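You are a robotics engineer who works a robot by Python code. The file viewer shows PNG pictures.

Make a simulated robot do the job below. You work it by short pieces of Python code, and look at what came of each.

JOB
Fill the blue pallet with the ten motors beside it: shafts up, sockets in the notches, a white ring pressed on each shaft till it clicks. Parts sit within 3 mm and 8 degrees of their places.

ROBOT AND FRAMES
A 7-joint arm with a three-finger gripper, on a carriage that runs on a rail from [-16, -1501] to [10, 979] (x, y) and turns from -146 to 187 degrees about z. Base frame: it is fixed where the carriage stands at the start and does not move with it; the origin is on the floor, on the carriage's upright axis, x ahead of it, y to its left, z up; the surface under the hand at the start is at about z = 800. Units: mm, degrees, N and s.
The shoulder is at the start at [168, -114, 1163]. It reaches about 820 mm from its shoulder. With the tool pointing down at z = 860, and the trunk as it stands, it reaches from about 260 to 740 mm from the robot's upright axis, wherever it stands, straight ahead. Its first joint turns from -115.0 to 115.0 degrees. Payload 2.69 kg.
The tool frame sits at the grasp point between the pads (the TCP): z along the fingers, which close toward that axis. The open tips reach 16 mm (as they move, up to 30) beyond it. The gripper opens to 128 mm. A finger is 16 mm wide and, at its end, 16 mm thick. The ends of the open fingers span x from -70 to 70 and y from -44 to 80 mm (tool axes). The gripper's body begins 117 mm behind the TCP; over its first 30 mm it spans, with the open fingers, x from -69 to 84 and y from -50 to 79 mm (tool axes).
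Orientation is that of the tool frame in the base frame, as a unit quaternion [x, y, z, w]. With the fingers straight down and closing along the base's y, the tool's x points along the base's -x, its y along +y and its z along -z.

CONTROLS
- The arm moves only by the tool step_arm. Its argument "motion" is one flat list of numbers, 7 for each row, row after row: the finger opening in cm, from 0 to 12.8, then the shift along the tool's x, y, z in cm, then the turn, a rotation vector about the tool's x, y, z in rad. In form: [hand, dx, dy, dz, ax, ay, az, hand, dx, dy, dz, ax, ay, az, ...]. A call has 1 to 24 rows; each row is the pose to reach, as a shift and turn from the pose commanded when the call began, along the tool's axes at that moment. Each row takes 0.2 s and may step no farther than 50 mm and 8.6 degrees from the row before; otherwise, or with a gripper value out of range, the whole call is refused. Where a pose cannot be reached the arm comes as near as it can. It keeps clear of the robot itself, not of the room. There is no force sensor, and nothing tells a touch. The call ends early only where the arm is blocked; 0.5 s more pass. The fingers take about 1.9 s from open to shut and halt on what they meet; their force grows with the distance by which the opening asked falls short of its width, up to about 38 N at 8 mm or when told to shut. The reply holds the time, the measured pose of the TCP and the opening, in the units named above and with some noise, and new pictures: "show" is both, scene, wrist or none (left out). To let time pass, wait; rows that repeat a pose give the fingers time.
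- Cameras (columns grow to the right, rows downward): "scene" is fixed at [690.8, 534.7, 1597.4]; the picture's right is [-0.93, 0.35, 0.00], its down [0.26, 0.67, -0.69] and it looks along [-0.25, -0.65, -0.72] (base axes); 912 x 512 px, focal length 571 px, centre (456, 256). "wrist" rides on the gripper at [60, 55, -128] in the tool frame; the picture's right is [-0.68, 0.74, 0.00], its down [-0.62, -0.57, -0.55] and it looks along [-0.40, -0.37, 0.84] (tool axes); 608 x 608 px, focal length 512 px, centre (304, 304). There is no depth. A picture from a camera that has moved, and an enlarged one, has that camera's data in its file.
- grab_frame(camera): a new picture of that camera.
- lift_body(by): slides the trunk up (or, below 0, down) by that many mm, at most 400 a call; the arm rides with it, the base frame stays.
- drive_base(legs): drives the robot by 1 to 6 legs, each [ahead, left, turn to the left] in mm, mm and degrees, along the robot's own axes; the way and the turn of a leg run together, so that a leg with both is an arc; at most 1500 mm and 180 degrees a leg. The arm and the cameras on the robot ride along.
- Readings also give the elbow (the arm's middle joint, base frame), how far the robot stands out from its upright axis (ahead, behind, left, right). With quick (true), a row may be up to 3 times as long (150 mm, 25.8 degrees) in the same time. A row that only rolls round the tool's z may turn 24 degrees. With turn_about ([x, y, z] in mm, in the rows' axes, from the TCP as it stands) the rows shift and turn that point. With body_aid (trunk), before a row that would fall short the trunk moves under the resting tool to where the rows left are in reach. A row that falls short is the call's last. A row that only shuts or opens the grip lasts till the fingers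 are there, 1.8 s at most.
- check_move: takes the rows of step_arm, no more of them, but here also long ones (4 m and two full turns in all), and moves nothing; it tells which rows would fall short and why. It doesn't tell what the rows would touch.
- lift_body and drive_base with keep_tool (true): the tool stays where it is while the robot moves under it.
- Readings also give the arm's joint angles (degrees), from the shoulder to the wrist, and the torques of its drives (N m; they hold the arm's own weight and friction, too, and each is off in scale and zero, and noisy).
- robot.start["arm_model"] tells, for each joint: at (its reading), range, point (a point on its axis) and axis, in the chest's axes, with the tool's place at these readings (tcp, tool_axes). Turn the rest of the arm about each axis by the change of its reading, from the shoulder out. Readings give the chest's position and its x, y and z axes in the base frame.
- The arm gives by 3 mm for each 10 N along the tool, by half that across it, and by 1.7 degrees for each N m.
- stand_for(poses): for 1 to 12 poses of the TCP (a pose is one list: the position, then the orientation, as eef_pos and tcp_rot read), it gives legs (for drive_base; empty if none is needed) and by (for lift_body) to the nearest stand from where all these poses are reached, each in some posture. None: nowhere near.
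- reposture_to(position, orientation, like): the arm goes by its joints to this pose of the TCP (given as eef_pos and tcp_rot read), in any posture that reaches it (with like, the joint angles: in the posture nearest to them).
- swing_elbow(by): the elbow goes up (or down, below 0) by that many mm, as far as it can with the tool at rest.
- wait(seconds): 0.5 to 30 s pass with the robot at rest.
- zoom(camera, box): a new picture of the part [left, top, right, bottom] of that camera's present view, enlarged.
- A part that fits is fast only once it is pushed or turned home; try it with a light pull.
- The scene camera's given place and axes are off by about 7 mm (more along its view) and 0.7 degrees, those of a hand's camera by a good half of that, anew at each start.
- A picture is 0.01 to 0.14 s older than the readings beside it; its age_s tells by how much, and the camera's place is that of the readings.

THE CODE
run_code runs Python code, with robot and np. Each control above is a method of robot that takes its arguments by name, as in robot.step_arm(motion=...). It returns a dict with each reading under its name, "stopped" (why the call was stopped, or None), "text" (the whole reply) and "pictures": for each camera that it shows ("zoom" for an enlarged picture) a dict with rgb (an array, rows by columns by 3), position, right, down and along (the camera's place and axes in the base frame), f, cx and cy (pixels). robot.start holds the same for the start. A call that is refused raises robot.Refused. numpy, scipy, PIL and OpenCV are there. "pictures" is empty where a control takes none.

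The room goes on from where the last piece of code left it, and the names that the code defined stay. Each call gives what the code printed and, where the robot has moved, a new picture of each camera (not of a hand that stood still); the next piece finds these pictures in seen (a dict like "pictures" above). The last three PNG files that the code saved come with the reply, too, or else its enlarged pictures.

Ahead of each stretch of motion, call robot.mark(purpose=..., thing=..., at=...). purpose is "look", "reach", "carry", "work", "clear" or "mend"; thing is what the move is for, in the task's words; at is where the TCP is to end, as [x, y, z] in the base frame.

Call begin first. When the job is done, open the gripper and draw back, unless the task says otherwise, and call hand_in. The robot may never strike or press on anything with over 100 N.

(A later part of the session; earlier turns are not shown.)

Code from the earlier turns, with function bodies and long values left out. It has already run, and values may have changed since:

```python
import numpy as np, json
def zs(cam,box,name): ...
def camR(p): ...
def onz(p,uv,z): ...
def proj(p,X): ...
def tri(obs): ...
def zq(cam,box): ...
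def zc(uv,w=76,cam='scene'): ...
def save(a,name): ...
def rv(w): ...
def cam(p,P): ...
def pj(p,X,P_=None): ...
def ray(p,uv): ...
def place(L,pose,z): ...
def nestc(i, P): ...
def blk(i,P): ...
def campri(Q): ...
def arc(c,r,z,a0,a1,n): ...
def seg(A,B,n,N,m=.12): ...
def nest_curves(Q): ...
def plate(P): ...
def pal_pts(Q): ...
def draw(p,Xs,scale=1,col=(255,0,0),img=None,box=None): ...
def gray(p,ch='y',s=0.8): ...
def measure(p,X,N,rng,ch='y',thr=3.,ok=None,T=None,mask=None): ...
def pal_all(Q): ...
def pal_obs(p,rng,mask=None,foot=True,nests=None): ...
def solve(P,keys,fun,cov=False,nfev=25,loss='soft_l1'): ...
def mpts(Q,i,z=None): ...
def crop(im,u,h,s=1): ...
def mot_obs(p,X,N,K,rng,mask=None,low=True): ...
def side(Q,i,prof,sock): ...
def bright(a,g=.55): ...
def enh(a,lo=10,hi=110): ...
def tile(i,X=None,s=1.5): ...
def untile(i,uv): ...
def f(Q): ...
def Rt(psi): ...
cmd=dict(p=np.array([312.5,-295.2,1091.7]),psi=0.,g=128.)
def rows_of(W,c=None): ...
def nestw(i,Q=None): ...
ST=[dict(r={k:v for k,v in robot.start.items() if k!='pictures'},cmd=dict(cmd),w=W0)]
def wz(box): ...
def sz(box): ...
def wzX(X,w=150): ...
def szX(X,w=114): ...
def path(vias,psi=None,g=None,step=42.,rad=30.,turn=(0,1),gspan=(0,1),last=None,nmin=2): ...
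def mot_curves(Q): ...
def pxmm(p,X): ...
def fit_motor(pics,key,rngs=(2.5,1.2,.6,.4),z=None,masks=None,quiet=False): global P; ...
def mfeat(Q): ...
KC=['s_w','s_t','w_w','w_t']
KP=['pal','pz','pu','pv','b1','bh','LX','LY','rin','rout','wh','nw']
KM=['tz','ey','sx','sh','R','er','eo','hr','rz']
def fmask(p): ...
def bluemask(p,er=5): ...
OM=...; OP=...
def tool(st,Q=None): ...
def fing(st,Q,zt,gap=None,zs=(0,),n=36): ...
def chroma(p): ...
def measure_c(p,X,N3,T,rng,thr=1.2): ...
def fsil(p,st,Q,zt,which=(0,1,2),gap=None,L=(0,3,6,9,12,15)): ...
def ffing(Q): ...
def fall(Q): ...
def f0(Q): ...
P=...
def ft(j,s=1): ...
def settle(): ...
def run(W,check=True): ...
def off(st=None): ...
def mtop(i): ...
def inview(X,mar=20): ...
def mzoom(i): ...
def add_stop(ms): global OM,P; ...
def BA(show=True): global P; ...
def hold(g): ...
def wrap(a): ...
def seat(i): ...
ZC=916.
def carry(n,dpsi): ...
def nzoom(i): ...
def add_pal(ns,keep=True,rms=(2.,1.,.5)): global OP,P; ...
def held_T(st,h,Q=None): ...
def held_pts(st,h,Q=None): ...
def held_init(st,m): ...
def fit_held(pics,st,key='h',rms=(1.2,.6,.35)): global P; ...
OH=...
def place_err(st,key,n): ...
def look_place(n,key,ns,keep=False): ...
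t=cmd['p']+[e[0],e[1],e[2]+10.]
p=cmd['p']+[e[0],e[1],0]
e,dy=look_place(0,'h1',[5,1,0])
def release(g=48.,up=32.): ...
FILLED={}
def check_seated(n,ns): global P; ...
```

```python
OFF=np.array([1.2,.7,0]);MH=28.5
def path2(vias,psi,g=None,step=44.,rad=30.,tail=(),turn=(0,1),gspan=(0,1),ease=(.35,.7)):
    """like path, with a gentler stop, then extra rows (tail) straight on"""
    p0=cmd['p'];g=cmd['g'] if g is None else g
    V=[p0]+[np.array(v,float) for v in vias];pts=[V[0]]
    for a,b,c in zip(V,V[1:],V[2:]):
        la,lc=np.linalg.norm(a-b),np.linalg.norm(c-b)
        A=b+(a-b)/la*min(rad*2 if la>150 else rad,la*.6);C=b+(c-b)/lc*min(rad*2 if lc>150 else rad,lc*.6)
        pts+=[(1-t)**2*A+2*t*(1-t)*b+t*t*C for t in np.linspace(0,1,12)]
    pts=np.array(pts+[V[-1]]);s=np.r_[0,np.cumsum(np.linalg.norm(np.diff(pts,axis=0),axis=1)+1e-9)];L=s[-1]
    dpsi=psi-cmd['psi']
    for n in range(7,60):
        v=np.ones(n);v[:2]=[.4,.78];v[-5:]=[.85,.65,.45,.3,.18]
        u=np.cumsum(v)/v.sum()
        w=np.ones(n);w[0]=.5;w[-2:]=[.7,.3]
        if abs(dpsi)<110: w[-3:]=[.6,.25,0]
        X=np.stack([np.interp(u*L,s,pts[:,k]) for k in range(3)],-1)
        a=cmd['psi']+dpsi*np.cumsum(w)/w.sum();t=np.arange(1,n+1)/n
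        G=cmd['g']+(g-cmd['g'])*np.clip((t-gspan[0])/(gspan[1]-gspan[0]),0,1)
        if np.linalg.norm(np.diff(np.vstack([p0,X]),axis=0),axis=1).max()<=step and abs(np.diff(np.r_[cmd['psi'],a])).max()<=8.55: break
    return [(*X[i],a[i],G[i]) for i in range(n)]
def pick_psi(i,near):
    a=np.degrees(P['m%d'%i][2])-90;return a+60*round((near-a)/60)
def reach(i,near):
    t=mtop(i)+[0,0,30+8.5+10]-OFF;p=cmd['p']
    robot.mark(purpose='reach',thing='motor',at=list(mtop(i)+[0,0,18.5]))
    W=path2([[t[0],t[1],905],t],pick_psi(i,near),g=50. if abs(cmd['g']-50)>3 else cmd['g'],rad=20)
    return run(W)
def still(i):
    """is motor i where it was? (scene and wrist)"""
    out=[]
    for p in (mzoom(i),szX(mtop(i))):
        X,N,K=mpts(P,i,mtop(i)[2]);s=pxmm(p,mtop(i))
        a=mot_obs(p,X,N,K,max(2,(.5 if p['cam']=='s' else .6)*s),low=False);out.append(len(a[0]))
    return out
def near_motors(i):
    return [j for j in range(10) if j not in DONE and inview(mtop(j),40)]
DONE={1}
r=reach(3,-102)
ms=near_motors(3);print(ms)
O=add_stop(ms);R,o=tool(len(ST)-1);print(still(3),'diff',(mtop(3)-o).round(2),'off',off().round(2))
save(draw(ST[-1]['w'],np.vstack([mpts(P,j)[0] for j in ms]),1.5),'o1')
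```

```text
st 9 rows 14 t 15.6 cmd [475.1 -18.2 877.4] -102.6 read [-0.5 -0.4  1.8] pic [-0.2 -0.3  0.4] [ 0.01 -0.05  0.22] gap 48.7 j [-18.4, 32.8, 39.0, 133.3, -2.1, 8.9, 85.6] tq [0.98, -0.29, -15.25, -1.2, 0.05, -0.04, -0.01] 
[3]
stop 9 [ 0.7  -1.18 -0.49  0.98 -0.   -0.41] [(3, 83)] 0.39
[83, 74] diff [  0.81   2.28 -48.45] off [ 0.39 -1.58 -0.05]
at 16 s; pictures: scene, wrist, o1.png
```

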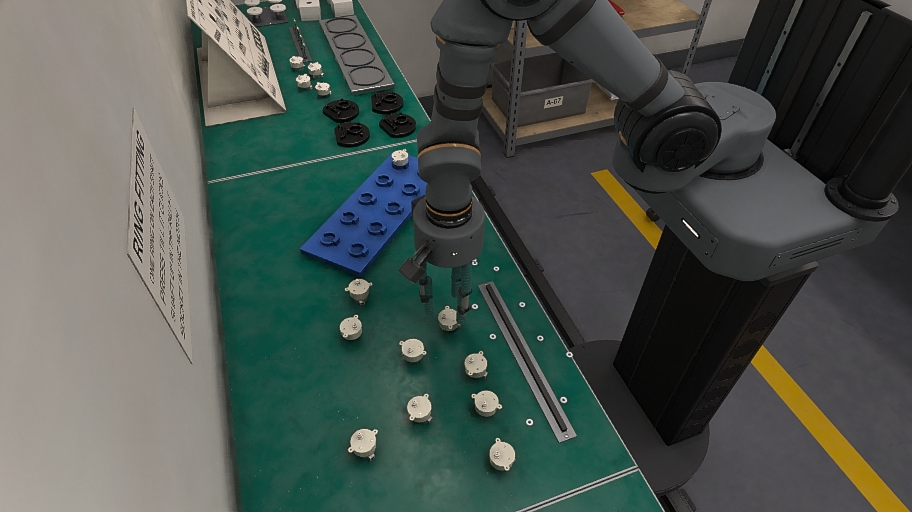

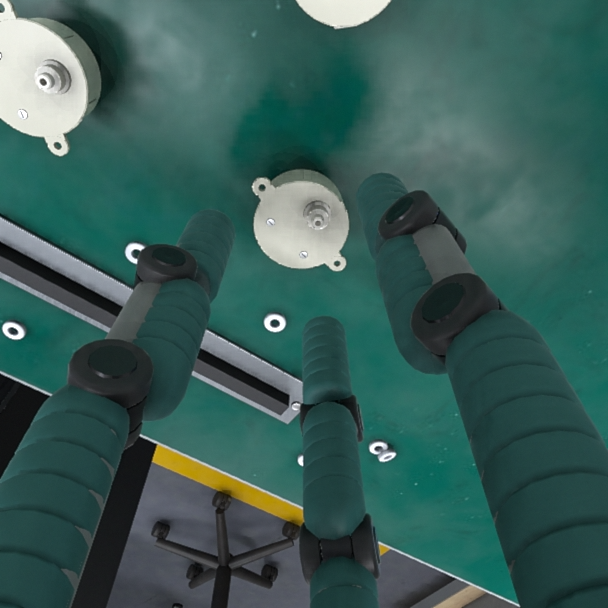

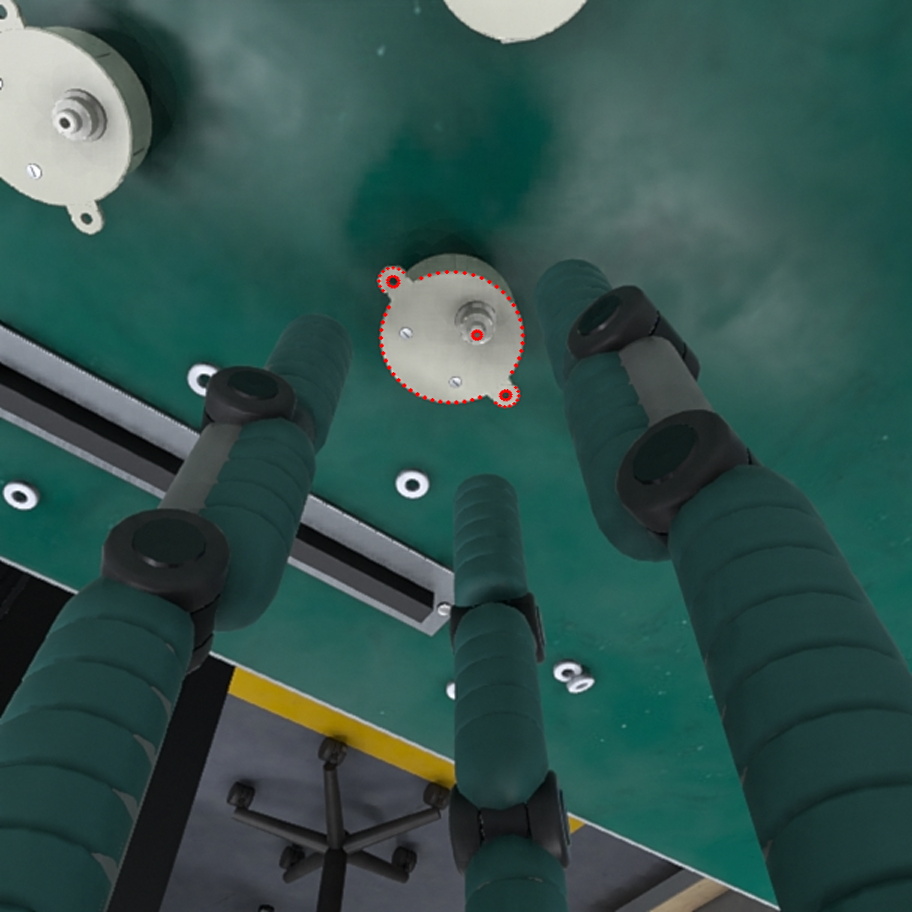

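```python
def npri(Q): return np.concatenate([Q[k]/np.array([.8,.8,.8,1.2,1.2,1.2]) for k in NK(Q)])
def NK(Q): return [k for k in Q if k[0]=='n' and k[1:].isdigit()]
def allkeys():
    sts={o[0].get('st') for o in OP+OM}|{o[1] for o in OH}
    return KC+KP+['b0','bw']+KM+['qA','qB']+sorted({'m%d'%o[1] for o in OM})+sorted({o[0] for o in OH})+['n%d'%s for s in sts if s is not None]
O=[(p,i)+mot_obs(p,*mpts(P,i),max(2,1.0*pxmm(p,mtop(i))),low=False) for p,i in [(mzoom(5),5)]]
O[0][0]['sg']=.7;OM+=O
BA()
def grasp(i,k=.7):
    st=len(ST)-1;R,o=tool(st);d=mtop(i)-o
    t=cmd['p']+[k*d[0],k*d[1],d[2]+18.5];psi=pick_psi(i,cmd['psi']);p=cmd['p'];g=cmd['g']
    print('diff',d.round(2))
    W=[(t[0],t[1],p[2]+f*(t[2]-p[2]),psi,g) for f in (.3,.75,1)]+[(*t,psi,28.)]
    r=run(W);assert 32<r['finger_gap']<36.5,r['finger_gap']
    P['h']=held_init(len(ST)-1,i);P['h'][2]=18.7
    st=len(ST)-1;fit_held([wzX(held_T(st,P['h'])[1],160)],st,'h')
    assert np.hypot(*P['h'][:2])<1 and abs(P['h'][4:]).max()<.03
    DONE.add(i)
def carry(n,near,hov=14.):
    # tool yaw that puts the socket in the notch
    d=Rt(0)@[np.cos(P['h'][3]),np.sin(P['h'][3]),0];psi=np.degrees(P['pal'][2]-np.arctan2(d[1],d[0]));psi+=360*round((near-psi)/360)
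    t=seat(n)+[0,0,MH+P['h'][2]+hov]-OFF;p=cmd['p']
    robot.mark(purpose='carry',thing='motor',at=list(t-[0,0,hov]))
    W=path2([[p[0],p[1],ZC+4],[t[0],t[1],ZC+4],t],psi,rad=26)
    return run(W)
grasp(3)
r=carry(1,43)
e,dy=look_place(1,'h',[6,5,1],keep=True)
```

```text
s_w [ 0.003 -0.009  0.006] [0.    0.001 0.001]
s_t [ 7.566  2.1   18.231] [0.757 0.523 0.955]
w_w [-0.005  0.     0.001] [0.001 0.001 0.   ]
w_t [-0.357 -1.044  3.417] [0.115 0.196 0.226]
tz 800.8717 0.5074
pz 816.0772 0.5107
pal [ 504.173 -342.877   -0.825] [0.488 0.528 0.001]
pu 65.7252 0.0495
pv 63.718 0.0562
R 17.3794 0.0163
sh 8.5264 0.024
[[ 0.85 -0.28 -1.25  0.62  0.53  0.28]
 [-0.19 -0.36  0.31 -0.16  0.43 -0.51]
 [-0.71 -0.18 -0.03 -0.49  0.02  0.48]
 [ 0.25  1.96  0.61 -0.2  -0.71 -1.61]
 [ 0.48  0.58 -0.56 -0.03 -1.23 -0.76]
 [ 0.6   1.4   0.12  0.06  0.04 -0.74]
 [-0.06  1.6   0.46  0.53 -0.24 -1.2 ]
 [ 0.74  1.77 -0.27  1.78  0.1  -0.32]
 [ 0.72 -1.13 -0.35  0.85  0.11 -0.24]]
diff [  0.77   2.23 -48.59]
st 10 rows 4 t 17.7 cmd [475.6 -16.6 847.3] -102.6 read [ 0.  -0.6  0.1] pic [-0.5 -0.2 -1.6] [-0.04  0.09  0.08] gap 33.9 j [-19.2, 33.5, 45.9, 131.6, 0.0, 3.0, 86.5] tq [0.37, -0.12, -15.49, -0.94, -0.02, 0.0, 0.01] 
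held [ 0.01 -0.21 17.74] [-90.12  -0.07   0.1 ] [74] 0.29
st 11 rows 19 t 21.9 cmd [ 473.6 -408.6  876.3] 42.6 read [ 0.2  0.9 -1.1] pic [ 1.1  0.3 -0.6] [ 0.16 -0.23 -0.22] gap 33.9 j [43.5, 1.7, 54.8, 87.7, -11.0, 43.6, -99.2] tq [0.8, -0.32, -21.01, -4.14, 0.06, 0.05, -0.01] 
stop 11 [-0.52 -0.28 -0.72  0.36 -0.69  0.31] [48, 0, 9] 0.5
held [ 0.07 -0.14 17.57] [-90.07  -0.25   0.18] [70] 0.33
scene pts 62 n [-0.88 -0.37 -0.59  2.05 -0.9   0.02] med 0.35 ERR [  0.76   0.6  -13.85] 0.25 off [ 0.46  0.03 -1.  ]
at 22 s; pictures: scene, wrist, o1.png
```

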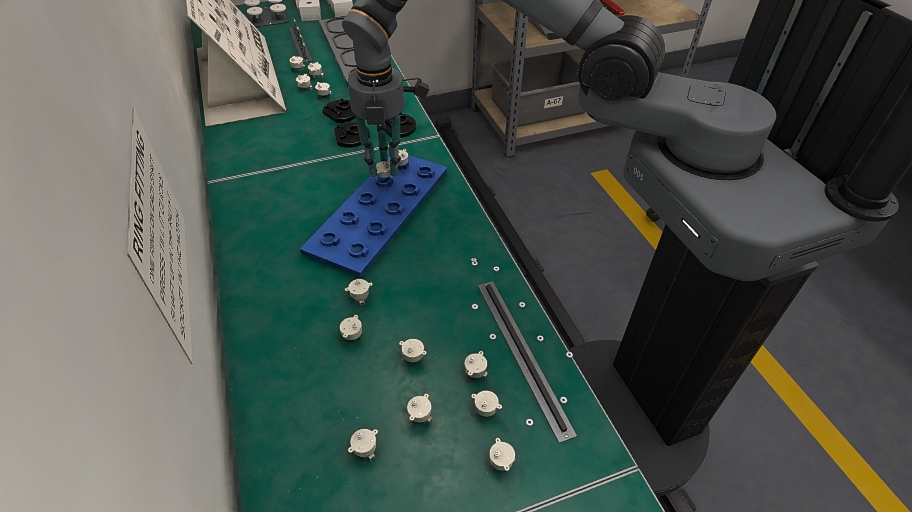

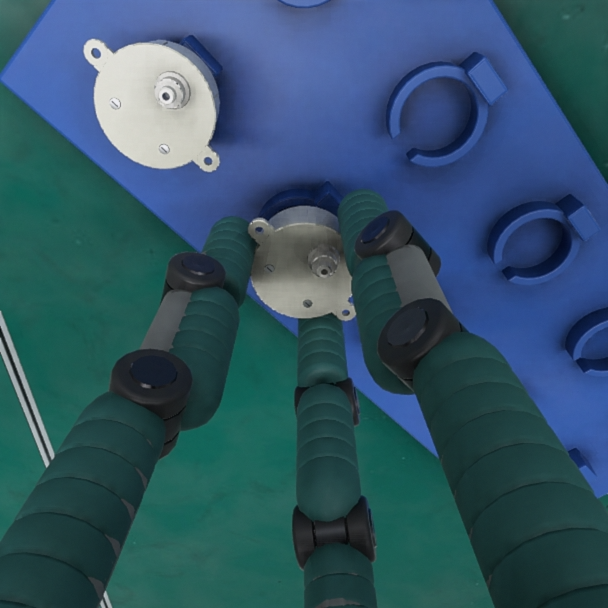

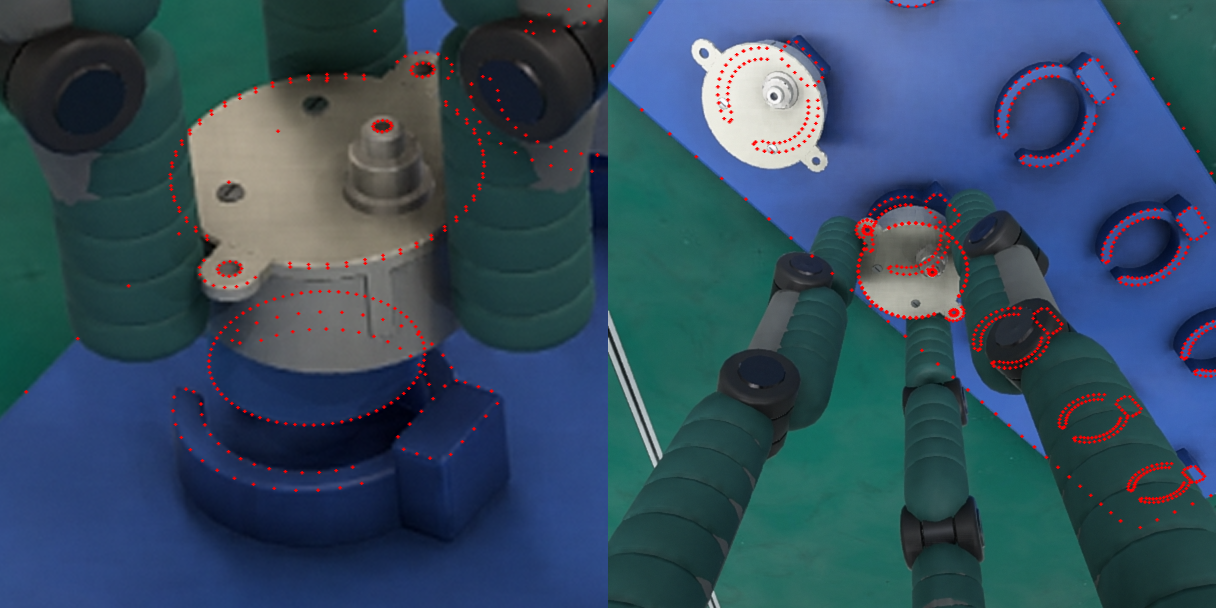

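```python
def zerr(e): return e[2]+(MH-28)   # can's foot is MH under the top
def put(n,ns,e,dy):
    for it in range(4):
        h=-zerr(e);lat=np.hypot(*e[:2])
        if lat<(.45 if h>12 else .65): break
        dz=min(0,10.3-h)
        k=.75
        run([(*(cmd['p']+[k*e[0],k*e[1],dz*.6]),cmd['psi']+dy,28.),(*(cmd['p']+[k*e[0],k*e[1],dz]),cmd['psi']+dy,28.)] if dz<-2 else [(*(cmd['p']+[k*e[0],k*e[1],dz]),cmd['psi']+dy,28.)])
        e,dy=look_place(n,'h',ns)
    else: raise RuntimeError('not aligned')
    p=cmd['p']+[.7*e[0],.7*e[1],0];dz=zerr(e)
    run([(*(p+[0,0,dz*f-(.4 if f==1 else 0)]),cmd['psi']+dy,28.) for f in (.35,.8,1)])
    e,dy=look_place(n,'h',ns)
    assert abs(zerr(e))<1.3 and np.hypot(*e[:2])<1.5 and abs(P['h'][4:]).max()<.03,(e,P['h'])
    release();check_seated(n,[k for k in ns if k!=n])
put(1,[6,7,1],e,dy)
```

```text
st 12 rows 2 t 22.6 cmd [ 474.1 -408.1  873.3] 42.9 read [ 0.6 -1.3 -0.4] pic [ 2.2 -0.7 -0.4] [ 0.1  -0.09 -0.01] gap 33.9 j [43.5, 1.6, 55.2, 87.4, -11.0, 43.5, -99.6] tq [0.03, -0.06, -21.09, -3.69, 0.06, -0.02, 0.05] 
stop 12 [-2.04 -0.32  0.1   6.56 -3.18 -0.76] [50, 56, 16] 0.73
held [ 0.16 -0.08 17.42] [-90.08  -0.33   0.24] [71] 0.29
scene pts 62 n [-1.79 -0.5   0.25  5.16 -3.92 -0.71] med 0.5 ERR [ -0.49   0.68 -11.99] -0.29 off [ 1.06 -0.56  0.24]
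st 13 rows 1 t 23.2 cmd [ 473.8 -407.6  872.1] 42.6 read [ 0.9 -0.2  0.4] pic [ 1.7 -1.1 -1.4] [ 0.15 -0.23 -0.27] gap 33.9 j [43.4, 1.7, 55.3, 87.7, -10.9, 43.0, -99.0] tq [0.12, -0.13, -20.82, -4.07, -0.13, 0.12, -0.02] 
stop 13 [-1.22 -0.04  1.18  1.39 -2.48 -0.82] [48, 55, 8] 0.69
held [ 0.12 -0.1  17.47] [-90.05  -0.29   0.23] [71] 0.3
scene pts 62 n [-1.3   0.04  1.26  1.69 -1.94 -0.61] med 0.44 ERR [  0.43   0.39 -10.64] 0.37 off [ 0.59 -0.73  0.05]
st 14 rows 3 t 24.1 cmd [ 474.1 -407.3  861.5] 42.9 read [ 0.4 -0.4  0.6] pic [ 1.2 -0.8  1.8] [ 0.03 -0.13 -0.06] gap 33.9 j [43.4, 1.7, 56.8, 87.4, -10.5, 41.6, -99.0] tq [-0.01, -0.12, -19.7, -3.46, 0.01, -0.02, 0.06] 
stop 14 [-0.69  0.11 -1.3   1.05 -3.33 -1.26] [48, 56, 2] 0.74
held [ 0.12 -0.11 17.47] [-90.06  -0.29   0.23] [71] 0.28
scene pts 65 n [-0.87  0.1  -1.44  2.12 -3.44 -1.64] med 0.48 ERR [ 0.19 -0.49 -0.53] -0.22 off [ 0.55 -0.15  0.49]
st 15 rows 3 t 25.8 cmd [ 474.1 -407.3  893.5] 42.9 read [-0.1  0.9 -0. ] pic [1.5 0.9 1.8] [ 0.07 -0.27 -0.16] gap 48.4 j [43.5, 1.5, 51.9, 88.7, -11.6, 45.7, -100.0] tq [0.01, -0.07, -20.43, -4.31, -0.12, 0.12, 0.0] 
stop 15 [-1.71 -0.35 -1.71  1.02 -2.43 -0.41] [51, 52] 0.73
SEATED nest 1 can off [-0.09  0.4 ] yaw 0.24 top above floor 28.5 [83, 84] 0.44 off [-0.09  0.89  0.23]
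at 26 s; pictures: scene, wrist, o1.png
```

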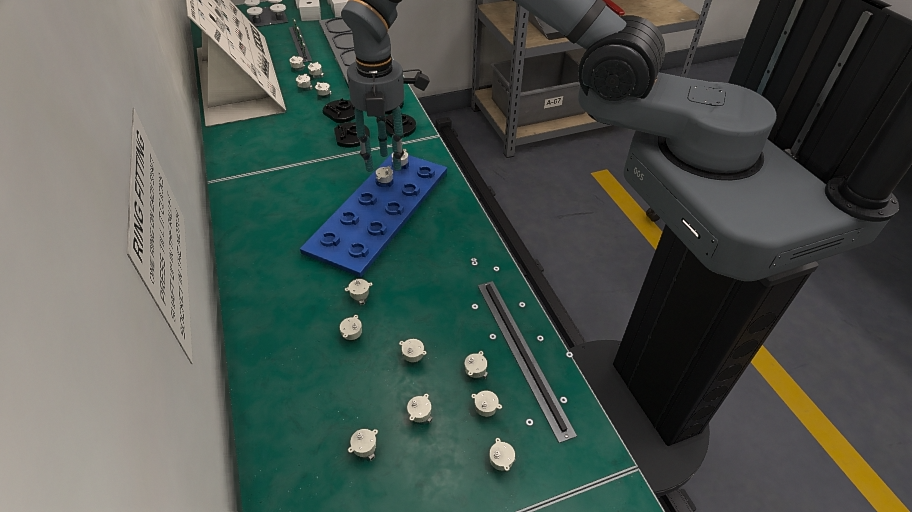

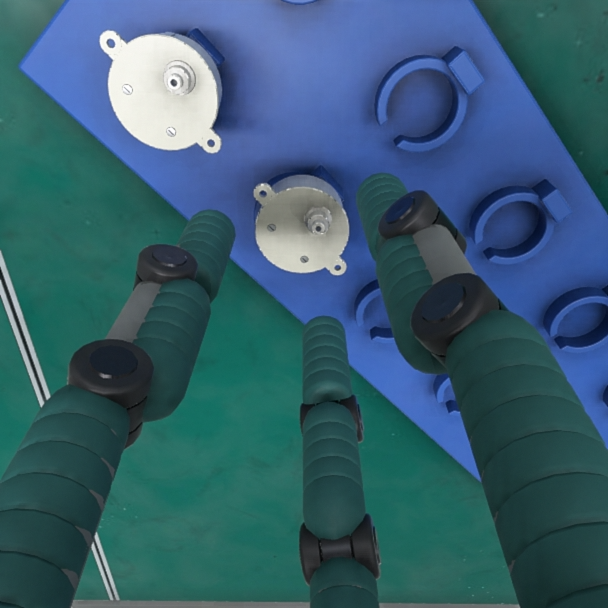

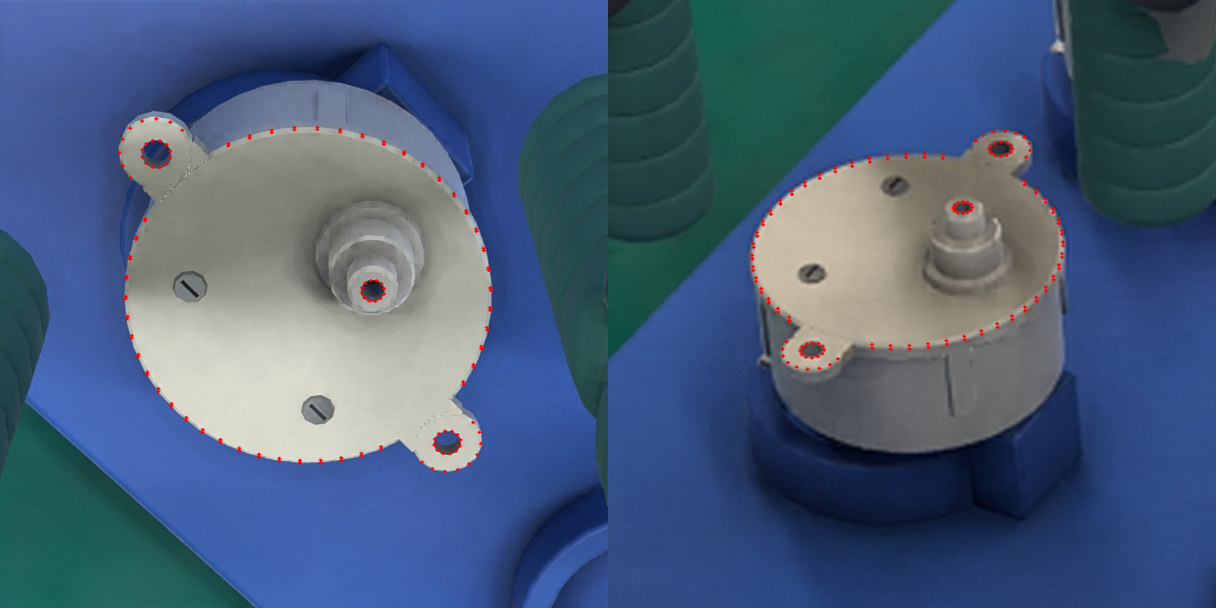

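```python
def vis_nests(n=None):
    w=ST[-1]['w'];out=[]
    bm=bluemask(w,1)
    for k in range(10):
        if k in FILLED or not inview(nestw(k),5): continue
        U=pj(w,arc(nestw(k),15,P['pz']+8,0,340,18)[0]);U=U[((U>2)&(U<605)).all(1)].astype(int)
        if len(U)>5 and (~bm[U[:,1],U[:,0]]).sum()>(3 if k==n else 9) and pxmm(w,nestw(k))>1.7: out.append(k)
    return out
def vis_motors(keys):
    w=ST[-1]['w'];out=[]
    for k in keys:
        if not inview(mtop(k),10): continue
        U=pj(w,arc(mtop(k),14,mtop(k)[2],0,340,18)[0]);U=U[((U>2)&(U<605)).all(1)].astype(int)
        if len(U)>8 and (w['rgb'][U[:,1],U[:,0],0]>120).sum()>10 and pxmm(w,mtop(k))>1.7: out.append(k)
    return out
def locate(ns,ms,rms=(3,1.5,.7,.5)):
    """pose of this stop from nests and known motors; returns the residual function"""
    st=len(ST)-1;P['n%d'%st]=np.zeros(6)
    pn=[(nzoom(i),i) for i in ns];pm=[(mzoom(i),i) for i in ms]
    for rm in rms:
        O=[];M=[]
        for p,i in pn:
            s=pxmm(p,nestw(i));p['sg']=max(.7,s*.2)
            O.append((p,)+pal_obs(p,max(2,rm*s),bluemask(p,int(rm*s)+2),foot=False,nests=[i]))
        for p,i in pm:
            s=pxmm(p,mtop(i));p['sg']=max(.7,s*.2);X,N,K=mpts(P,i,mtop(i)[2]);a=mot_obs(p,X,N,K,max(2,rm*s),low=False)
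            if rm>1: k=K[a[0]]!=3;a=tuple(x[k] for x in a)
            M.append((p,X[a[0]],a[1],a[2]))
        XP=pal_all(P)[0];E=[(p,XP[i],u,n) for p,i,u,n in O]+M
        def f(Q,E=E): return np.concatenate([Q['n%d'%st]/[1,1,1,1.2,1.2,1.2]]+[((pj(p,X,Q)-u)*n).sum(1)/p['sg'] for p,X,u,n in E])
        Q,r=solve(P,['n%d'%st],f);P.update(Q)
    print('  stop',st,ns,ms,[len(e[1]) for e in E],P['n%d'%st].round(2),np.median(abs(r.fun)).round(2))
    return f
def look_place(n,key,ns=None,keep=False):
    st=len(ST)-1
    f0=locate(vis_nests(n),vis_motors(FILLED.values()))
    HW=wzX(held_T(st,P[key])[1],160);oh=fit_held([HW],st,key)
    SH=szX(nestw(n)+[0,0,22],100)
    for rng in (4,2):
        os_=(SH,)+mot_obs(SH,*held_pts(st,P[key]),rng,low=False);h0=P[key].copy()
        def f(Q):
            H=held_pts(st,Q[key],Q)[0]
            return np.concatenate([f0(Q),(Q[key]-h0)/[1,1,.4,.1,.01,.01]]+[((pj(p,H[i],Q)-u)*n_).sum(1)/p.get('sg',1.) for p,i,u,n_ in oh+[os_]])
        Q,r=solve(P,['n%d'%st,key],f);P.update(Q)
    e,dy=place_err(st,key,n)
    print('  scene pts',len(os_[1]),'n',P['n%d'%st].round(2),'med',np.median(abs(r.fun)).round(2),'ERR',e.round(2),round(dy,2),'off',off().round(2))
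    R,o=held_T(st,P[key]);can=arc((P['co'],0),P['cr'],-28,0,355,72)[0]@R.T+o
    a=crop(draw(SH,np.vstack([can,held_pts(st,P[key])[0],pal_pts(P)[0]]),2.03),pj(SH,nestw(n)+[0,0,22]),150,2.03)[:608,:608]
    b=draw(ST[-1]['w'],np.vstack([held_pts(st,P[key])[0],pal_pts(P)[0]]))
    save(np.hstack([a,b]),'o1')
    return e,dy
def check_seated(n,ns=None):
    st=len(ST)-1;k=20+n;s=seat(n)
    P['m%d'%k]=np.array([s[0],s[1],P['pal'][2]]);P['dz%d'%k]=P['pz']-P['tz']+.5
    old=list(FILLED.values());FILLED[n]=k
    f0=locate(vis_nests(),vis_motors(old))
    pics=[mzoom(k),szX(mtop(k),100)]
    for rm in (1.5,.7,.4):
        OO=[]
        for p in pics:
            s_=pxmm(p,mtop(k));p['sg']=max(.7,s_*.1);OO.append((p,)+mot_obs(p,*mpts(P,k,mtop(k)[2]),max(2,rm*s_),low=False))
        def f(Q):
            H=mpts(Q,k,Q['tz']+28+Q['dz%d'%k])[0]
            return np.concatenate([f0(Q)]+[((pj(p,H[i],Q)-u)*n_).sum(1)/p['sg'] for p,i,u,n_ in OO])
        Q,r=solve(P,['n%d'%st,'m%d'%k,'dz%d'%k],f);P.update(Q)
    m=P['m%d'%k];can=m[:2]+P['co']*np.array([np.cos(m[2]),np.sin(m[2])])
    print('SEATED nest',n,'can off',(can-nestw(n)[:2]).round(2),'yaw',wrap(np.degrees(m[2]-P['pal'][2])).round(2),'top above floor',(mtop(k)[2]-P['pz']).round(2),[len(o[1]) for o in OO],np.median(abs(r.fun)).round(2),'off',off().round(2))
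    H=mpts(P,k,mtop(k)[2])[0]
    save(np.hstack([draw(pics[0],H),crop(draw(pics[1],H,2.03),pj(pics[1],mtop(k)-[0,0,8]),150,2.03)[:608,:608]]),'o2')
def put(n,e,dy):
    for it in range(4):
        h=-zerr(e);lat=np.hypot(*e[:2])
        if lat<1.0: break
        dz=min(0,11-h);k=.7
        run([(*(cmd['p']+[k*e[0],k*e[1],dz*.5]),cmd['psi']+dy*.5,28.),(*(cmd['p']+[k*e[0],k*e[1],dz]),cmd['psi']+dy*.5,28.)])
        e,dy=look_place(n,'h')
    else: raise RuntimeError('not aligned')
    p=cmd['p']+[.7*e[0],.7*e[1],0];dz=zerr(e);d1=min(0,11+dz)
    run([(*(p+[0,0,z]),cmd['psi']+dy*.5,28.) for z in (d1,d1+(dz-d1)*.35,d1+(dz-d1)*.8,dz-.4)])
    e,dy=look_place(n,'h')
    assert abs(zerr(e))<1.3 and np.hypot(*e[:2])<1.5 and abs(P['h'][4:]).max()<.03,(e,P['h'])
    release();check_seated(n)
def scene_check():
    out={}
    for i in range(10):
        if i in DONE: continue
        p=szX(mtop(i));X,N,K=mpts(P,i);out[i]=len(mot_obs(p,X,N,K,2,low=False)[0])
    return out
def fetch(i,near,n,pnear):
    c=scene_check();print('scene check',c);assert c[i]>60
    reach(i,near)
    c=still(i);assert c[1]>25,c
    locate([],[i]+[j for j in vis_motors([j for j in range(10) if j not in DONE]) if j!=i])
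    c=still(i);assert c[0]>65,c
    grasp(i);carry(n,pnear)
    return look_place(n,'h')
e,dy=fetch(0,56,5,-77)
```

```text
scene check {0: 89, 2: 84, 4: 84, 5: 82, 6: 83, 7: 86, 8: 86, 9: 82}
st 16 rows 11 t 28.4 cmd [ 598.4 -134.9  877.4] 56.4 read [ 0.5 -0.8  0.2] pic [ 2.  -0.4  0.5] [-0.25  0.04 -0.07] gap 48.4 j [20.2, -8.6, 51.1, 96.4, -10.0, 37.8, -77.5] tq [1.03, -0.08, -20.36, -3.22, 0.06, -0.04, -0.02] 
  stop 16 [] [0] [83] [-0.65 -0.91 -0.12  0.06  0.15 -0.12] 0.17
diff [ -0.18   2.05 -48.86]
st 17 rows 4 t 30.5 cmd [ 598.3 -133.5  847. ] 56.4 read [-0.1 -0.   1.1] pic [ 0.7 -0.  -1.3] [-0.14  0.17 -0.17] gap 34.2 j [20.0, -8.6, 55.5, 96.0, -8.7, 33.1, -76.1] tq [0.34, -0.08, -20.27, -3.21, -0.05, 0.02, 0.04] 
held [-0.02  0.14 19.14] [152.62   0.29   0.39] [74] 0.37
st 18 rows 17 t 34.3 cmd [ 382.  -406.4  877.7] -74.6 read [0.2 0.7 0.5] pic [-0.8 -1.6 -0.9] [-0.12 -0.06 -0.1 ] gap 34.2 j [33.7, 25.4, 47.6, 105.7, -7.6, 30.8, 7.5] tq [0.05, -0.18, -19.2, -3.01, -0.1, -0.04, 0.01] 
  stop 18 [5, 6] [20, 21] [11, 10, 50, 54] [ 1.73  2.49  0.9  -0.54  0.15  0.09] 0.2
held [-0.03  0.06 19.24] [152.7    0.37   0.44] [73] 0.23
  scene pts 67 n [ 1.79  2.45  0.87 -0.47  0.39  0.25] med 0.21 ERR [  0.35  -0.33 -14.34] 0.18 off [ 0.99  0.93 -0.07]
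at 34 s; pictures: scene, wrist, o1.png
```

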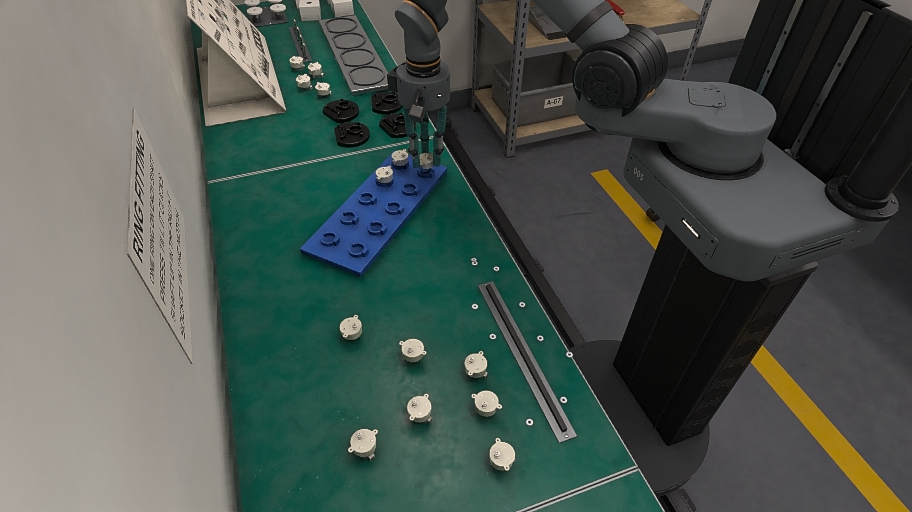

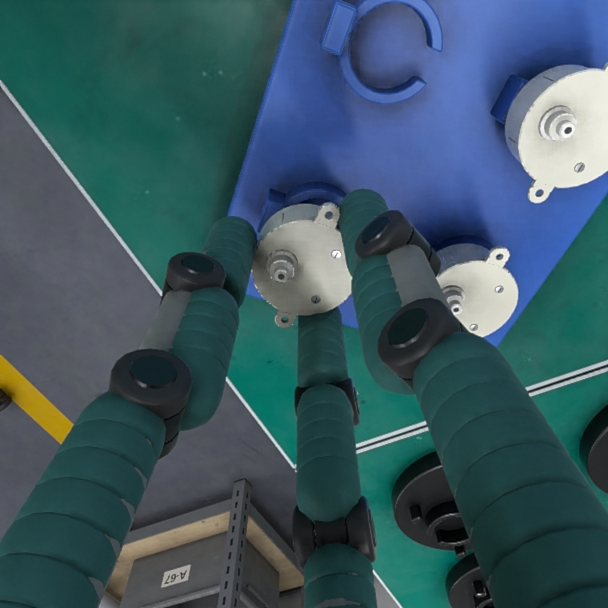

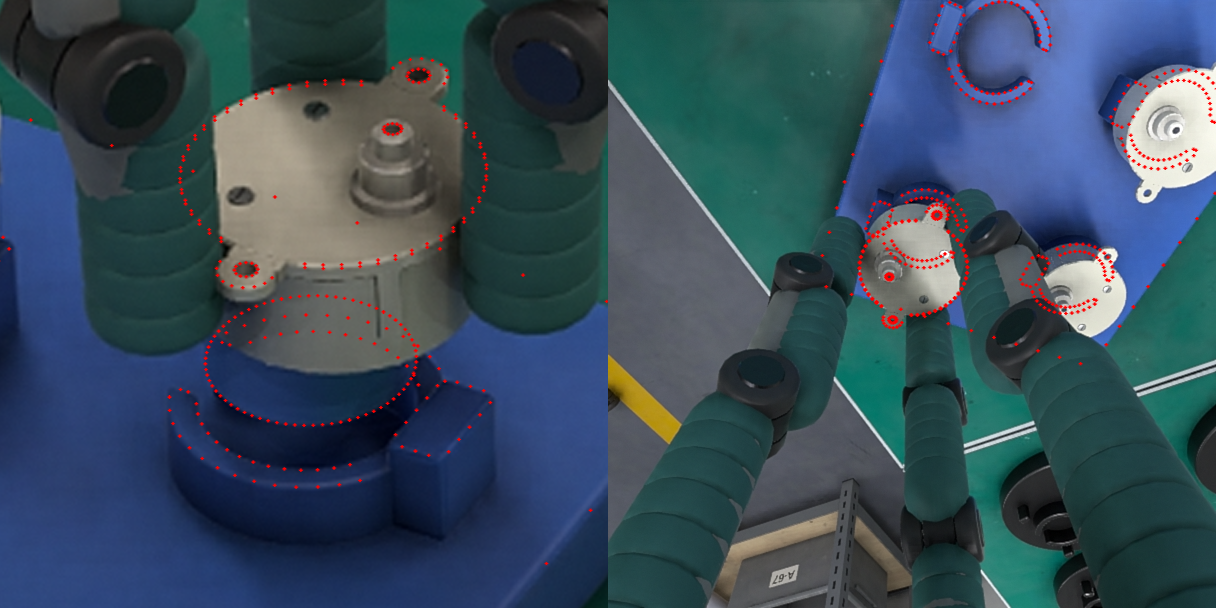

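```python
put(5,e,dy)
e,dy=fetch(4,-47,2,43)
```

```text
st 19 rows 4 t 35.4 cmd [ 382.3 -406.6  863.5] -74.5 read [-0.9  0.4  0.4] pic [-1.4 -0.6 -0.8] [ 0.05 -0.06  0.11] gap 34.2 j [33.6, 25.6, 50.0, 105.1, -6.9, 28.8, 7.6] tq [1.16, 0.09, -19.06, -2.74, -0.02, -0.13, 0.0] 
  stop 19 [6] [20] [10, 40] [ 1.87  1.25  1.65 -0.09 -0.02 -0.55] 0.15
held [-0.03  0.05 19.25] [152.67   0.35   0.39] [71] 0.24
  scene pts 66 n [ 1.93  1.08  1.28  0.01 -0.25 -1.02] med 0.19 ERR [ 0.43  0.32 -0.6 ] -0.1 off [0.61 0.47 0.5 ]
st 20 rows 3 t 36.8 cmd [ 382.3 -406.6  895.5] -74.5 read [ 0.1  0.  -0.2] pic [ 0.1 -0.9  0.6] [-0.12 -0.3   0.01] gap 48.2 j [33.9, 25.2, 44.7, 105.9, -8.3, 33.9, 6.4] tq [1.06, -0.17, -18.01, -3.31, -0.09, 0.09, -0.01] 
  stop 20 [6] [21] [8, 86] [ 1.07  1.07  0.08 -0.41  0.28 -0.68] 0.17
SEATED nest 5 can off [-0.29 -0.36] yaw 0.18 top above floor 28.72 [82, 85] 0.27 off [1.12 0.32 0.77]
scene check {2: 84, 4: 84, 5: 82, 6: 83, 7: 86, 8: 86, 9: 82}
st 21 rows 15 t 40.3 cmd [549.8  19.  877.4] -47.6 read [-1.1  0.9  1.1] pic [-1.1 -0.6  2. ] [0.1  0.16 0.01] gap 48.2 j [-11.1, 13.0, 43.7, 116.5, -5.5, 23.1, 39.5] tq [0.99, 0.08, -17.61, -2.22, 0.06, -0.07, -0.01] 
  stop 21 [] [4, 5] [83, 42] [ 1.16 -0.13 -0.45  0.07  0.05 -1.11] 0.17
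diff [  1.17   1.46 -50.03]
st 22 rows 4 t 42.2 cmd [550.6  20.1 845.8] -47.6 read [-1.4 -0.4  1.2] pic [ 0.2 -2.6  0.5] [ 0.13  0.29 -0.06] gap 35.9 j [-11.3, 13.4, 49.6, 114.9, -4.1, 18.1, 40.5] tq [0.15, -0.06, -17.98, -2.12, -0.05, 0.01, 0.04] 
held [ 1.44  0.78 18.12] [-90.04  -0.27  -0.07] [75] 0.33
Traceback (most recent call last):
  File "code35", line 2, in <module>
    e,dy=fetch(4,-47,2,43)
         ~~~~~^^^^^^^^^^^^
  File "code34", line 95, in fetch
    grasp(i);carry(n,pnear)
    ~~~~~^^^
  File "code32", line 17, in grasp
    assert np.hypot(*P['h'][:2])<1 and abs(P['h'][4:]).max()<.03
           ^^^^^^^^^^^^^^^^^^^^^^^^^^^^^^^^^^^^^^^^^^^^^^^^^^^^^
AssertionError
at 42 s; pictures: scene, wrist, o1.png, o2.png
```

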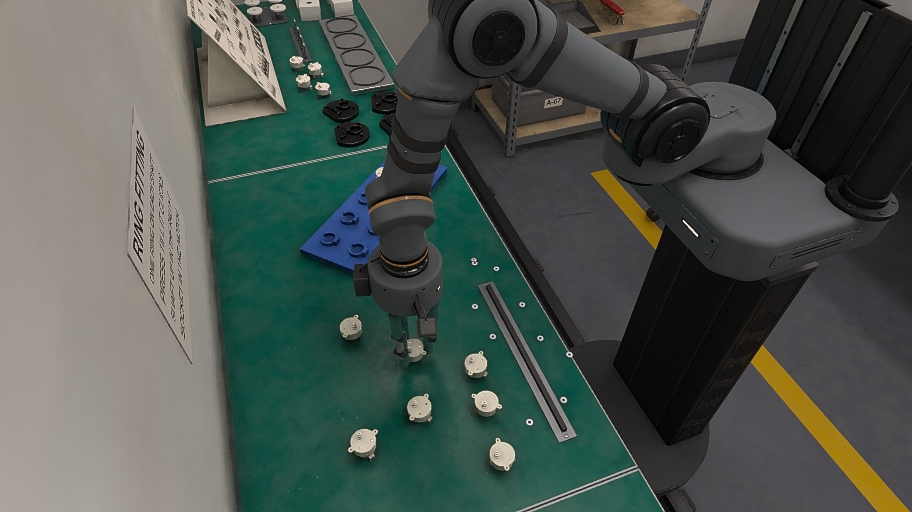

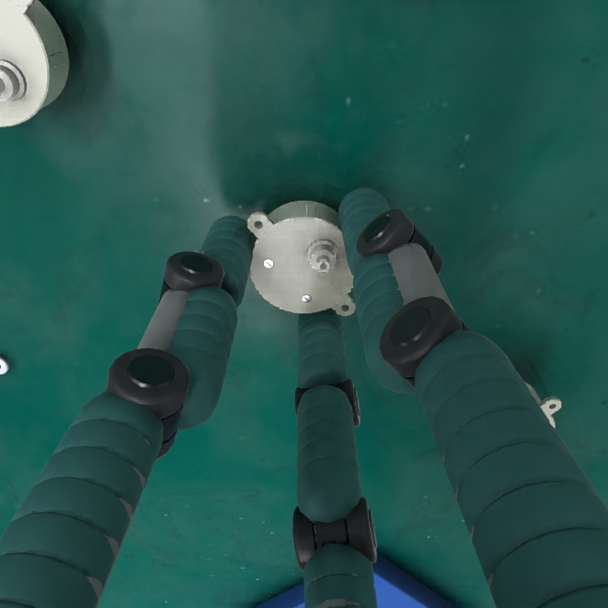

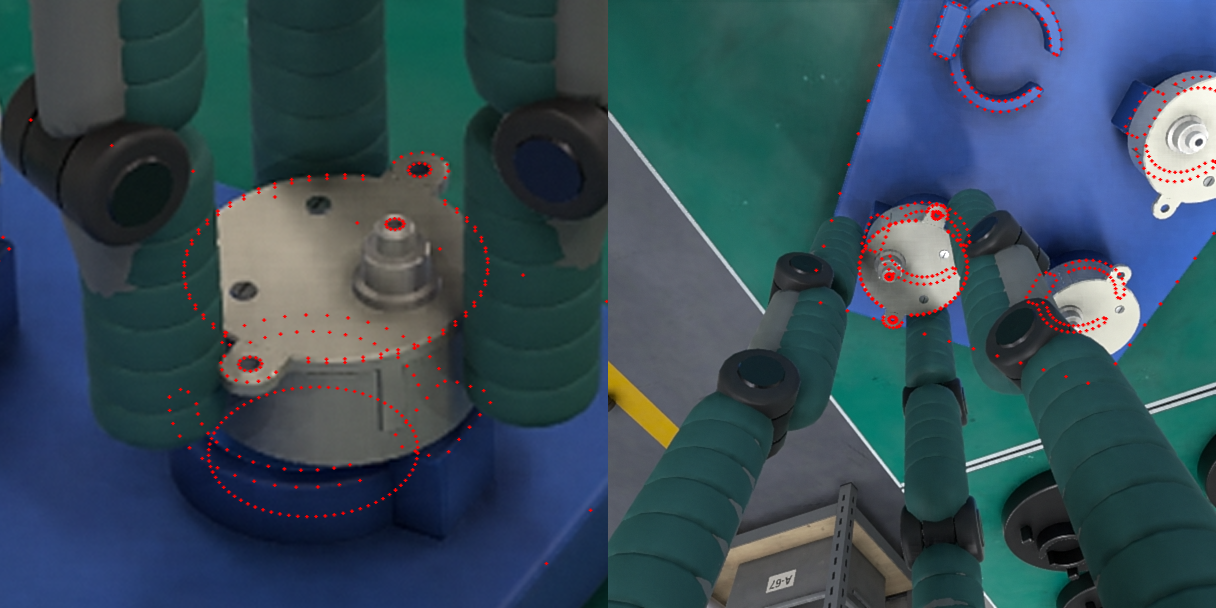

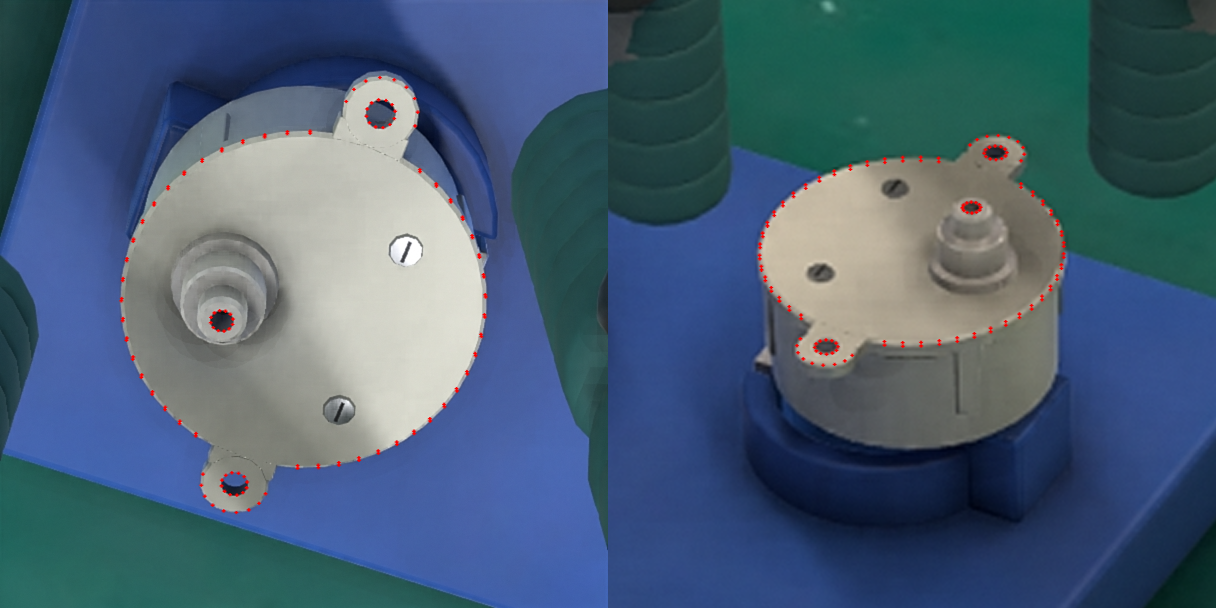

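```python
def refit_held(i):
    st=len(ST)-1;P['h']=held_init(st,i);P['h'][2]=18.7
    p=wzX(held_T(st,P['h'])[1],170);fit_held([p],st,'h',rms=(2.5,1.2,.6,.35))
    R,o=tool(st);return R@P['h'][:3]
d=tool(len(ST)-1)[0]@P['h'][:3];print(d)
robot.mark(purpose='mend',thing='motor',at=list(cmd['p']+[d[0],d[1],0]))
t=cmd['p']+[d[0],d[1],0]
r=run([hold(41.),(*t,cmd['psi'],41.),(*t,cmd['psi'],28.)])
d=refit_held(4);print(d)
assert np.hypot(*P['h'][:2])<.8
DONE.add(4)
def grasp(i):
    st=len(ST)-1;R,o=tool(st);d=mtop(i)-o
    t=cmd['p']+[d[0],d[1],d[2]+18.5];psi=pick_psi(i,cmd['psi']);p=cmd['p'];g=cmd['g']
    print('  diff',d.round(2))
    run([(t[0],t[1],p[2]+f*(t[2]-p[2]),psi,g) for f in (.3,.75,1)])
    d=refit_held(i);print('  at grip',d.round(2))
    if np.hypot(*d[:2])>.35:
        t=cmd['p']+[d[0],d[1],0];W=[(*t,psi,42.),(*t,psi,28.)]
    else: W=[hold(28.)]
    r=run(W);assert 32<r['finger_gap']<36.5,r['finger_gap']
    refit_held(i)
    assert np.hypot(*P['h'][:2])<.9 and abs(P['h'][4:]).max()<.03
    DONE.add(i)
carry(2,43);e,dy=look_place(2,'h')
```

```text
[ -0.484   1.629 -18.117]
st 23 rows 3 t 44.0 cmd [550.1  21.7 845.8] -47.6 read [-0.4 -1.1  1. ] pic [-0.4 -1.3  0.5] [ 0.15  0.18 -0.02] gap 34.0 j [-11.5, 13.4, 49.6, 115.1, -4.0, 18.0, 40.7] tq [0.55, -0.1, -17.54, -2.28, -0.02, 0.02, 0.01] 
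held [ 0.08 -0.18 17.1 ] [-89.33  -0.04  -0.17] [75] 0.29
[ -0.241  -0.013 -17.101]
st 24 rows 15 t 47.4 cmd [ 521.8 -364.   875.7] 43.4 read [-0.2 -0.4  0.2] pic [ 0.2  0.6 -0.4] [-0.08 -0.13 -0.11] gap 34.0 j [37.2, 1.4, 55.7, 85.6, -11.7, 44.8, -93.6] tq [0.04, 0.01, -20.95, -4.27, -0.03, 0.1, 0.04] 
  stop 24 [2, 7, 8] [21] [9, 29, 33, 81] [-0.32 -1.17 -0.23  1.04  0.1  -0.73] 0.17
held [ 0.08 -0.16 17.05] [-89.3   -0.07  -0.14] [73] 0.28
  scene pts 61 n [-0.31 -1.18 -0.23  1.03  0.04 -0.8 ] med 0.2 ERR [  1.     1.42 -14.01] 0.19 off [-0.   -0.59 -0.55]
at 47 s; pictures: scene, wrist, o1.png
```

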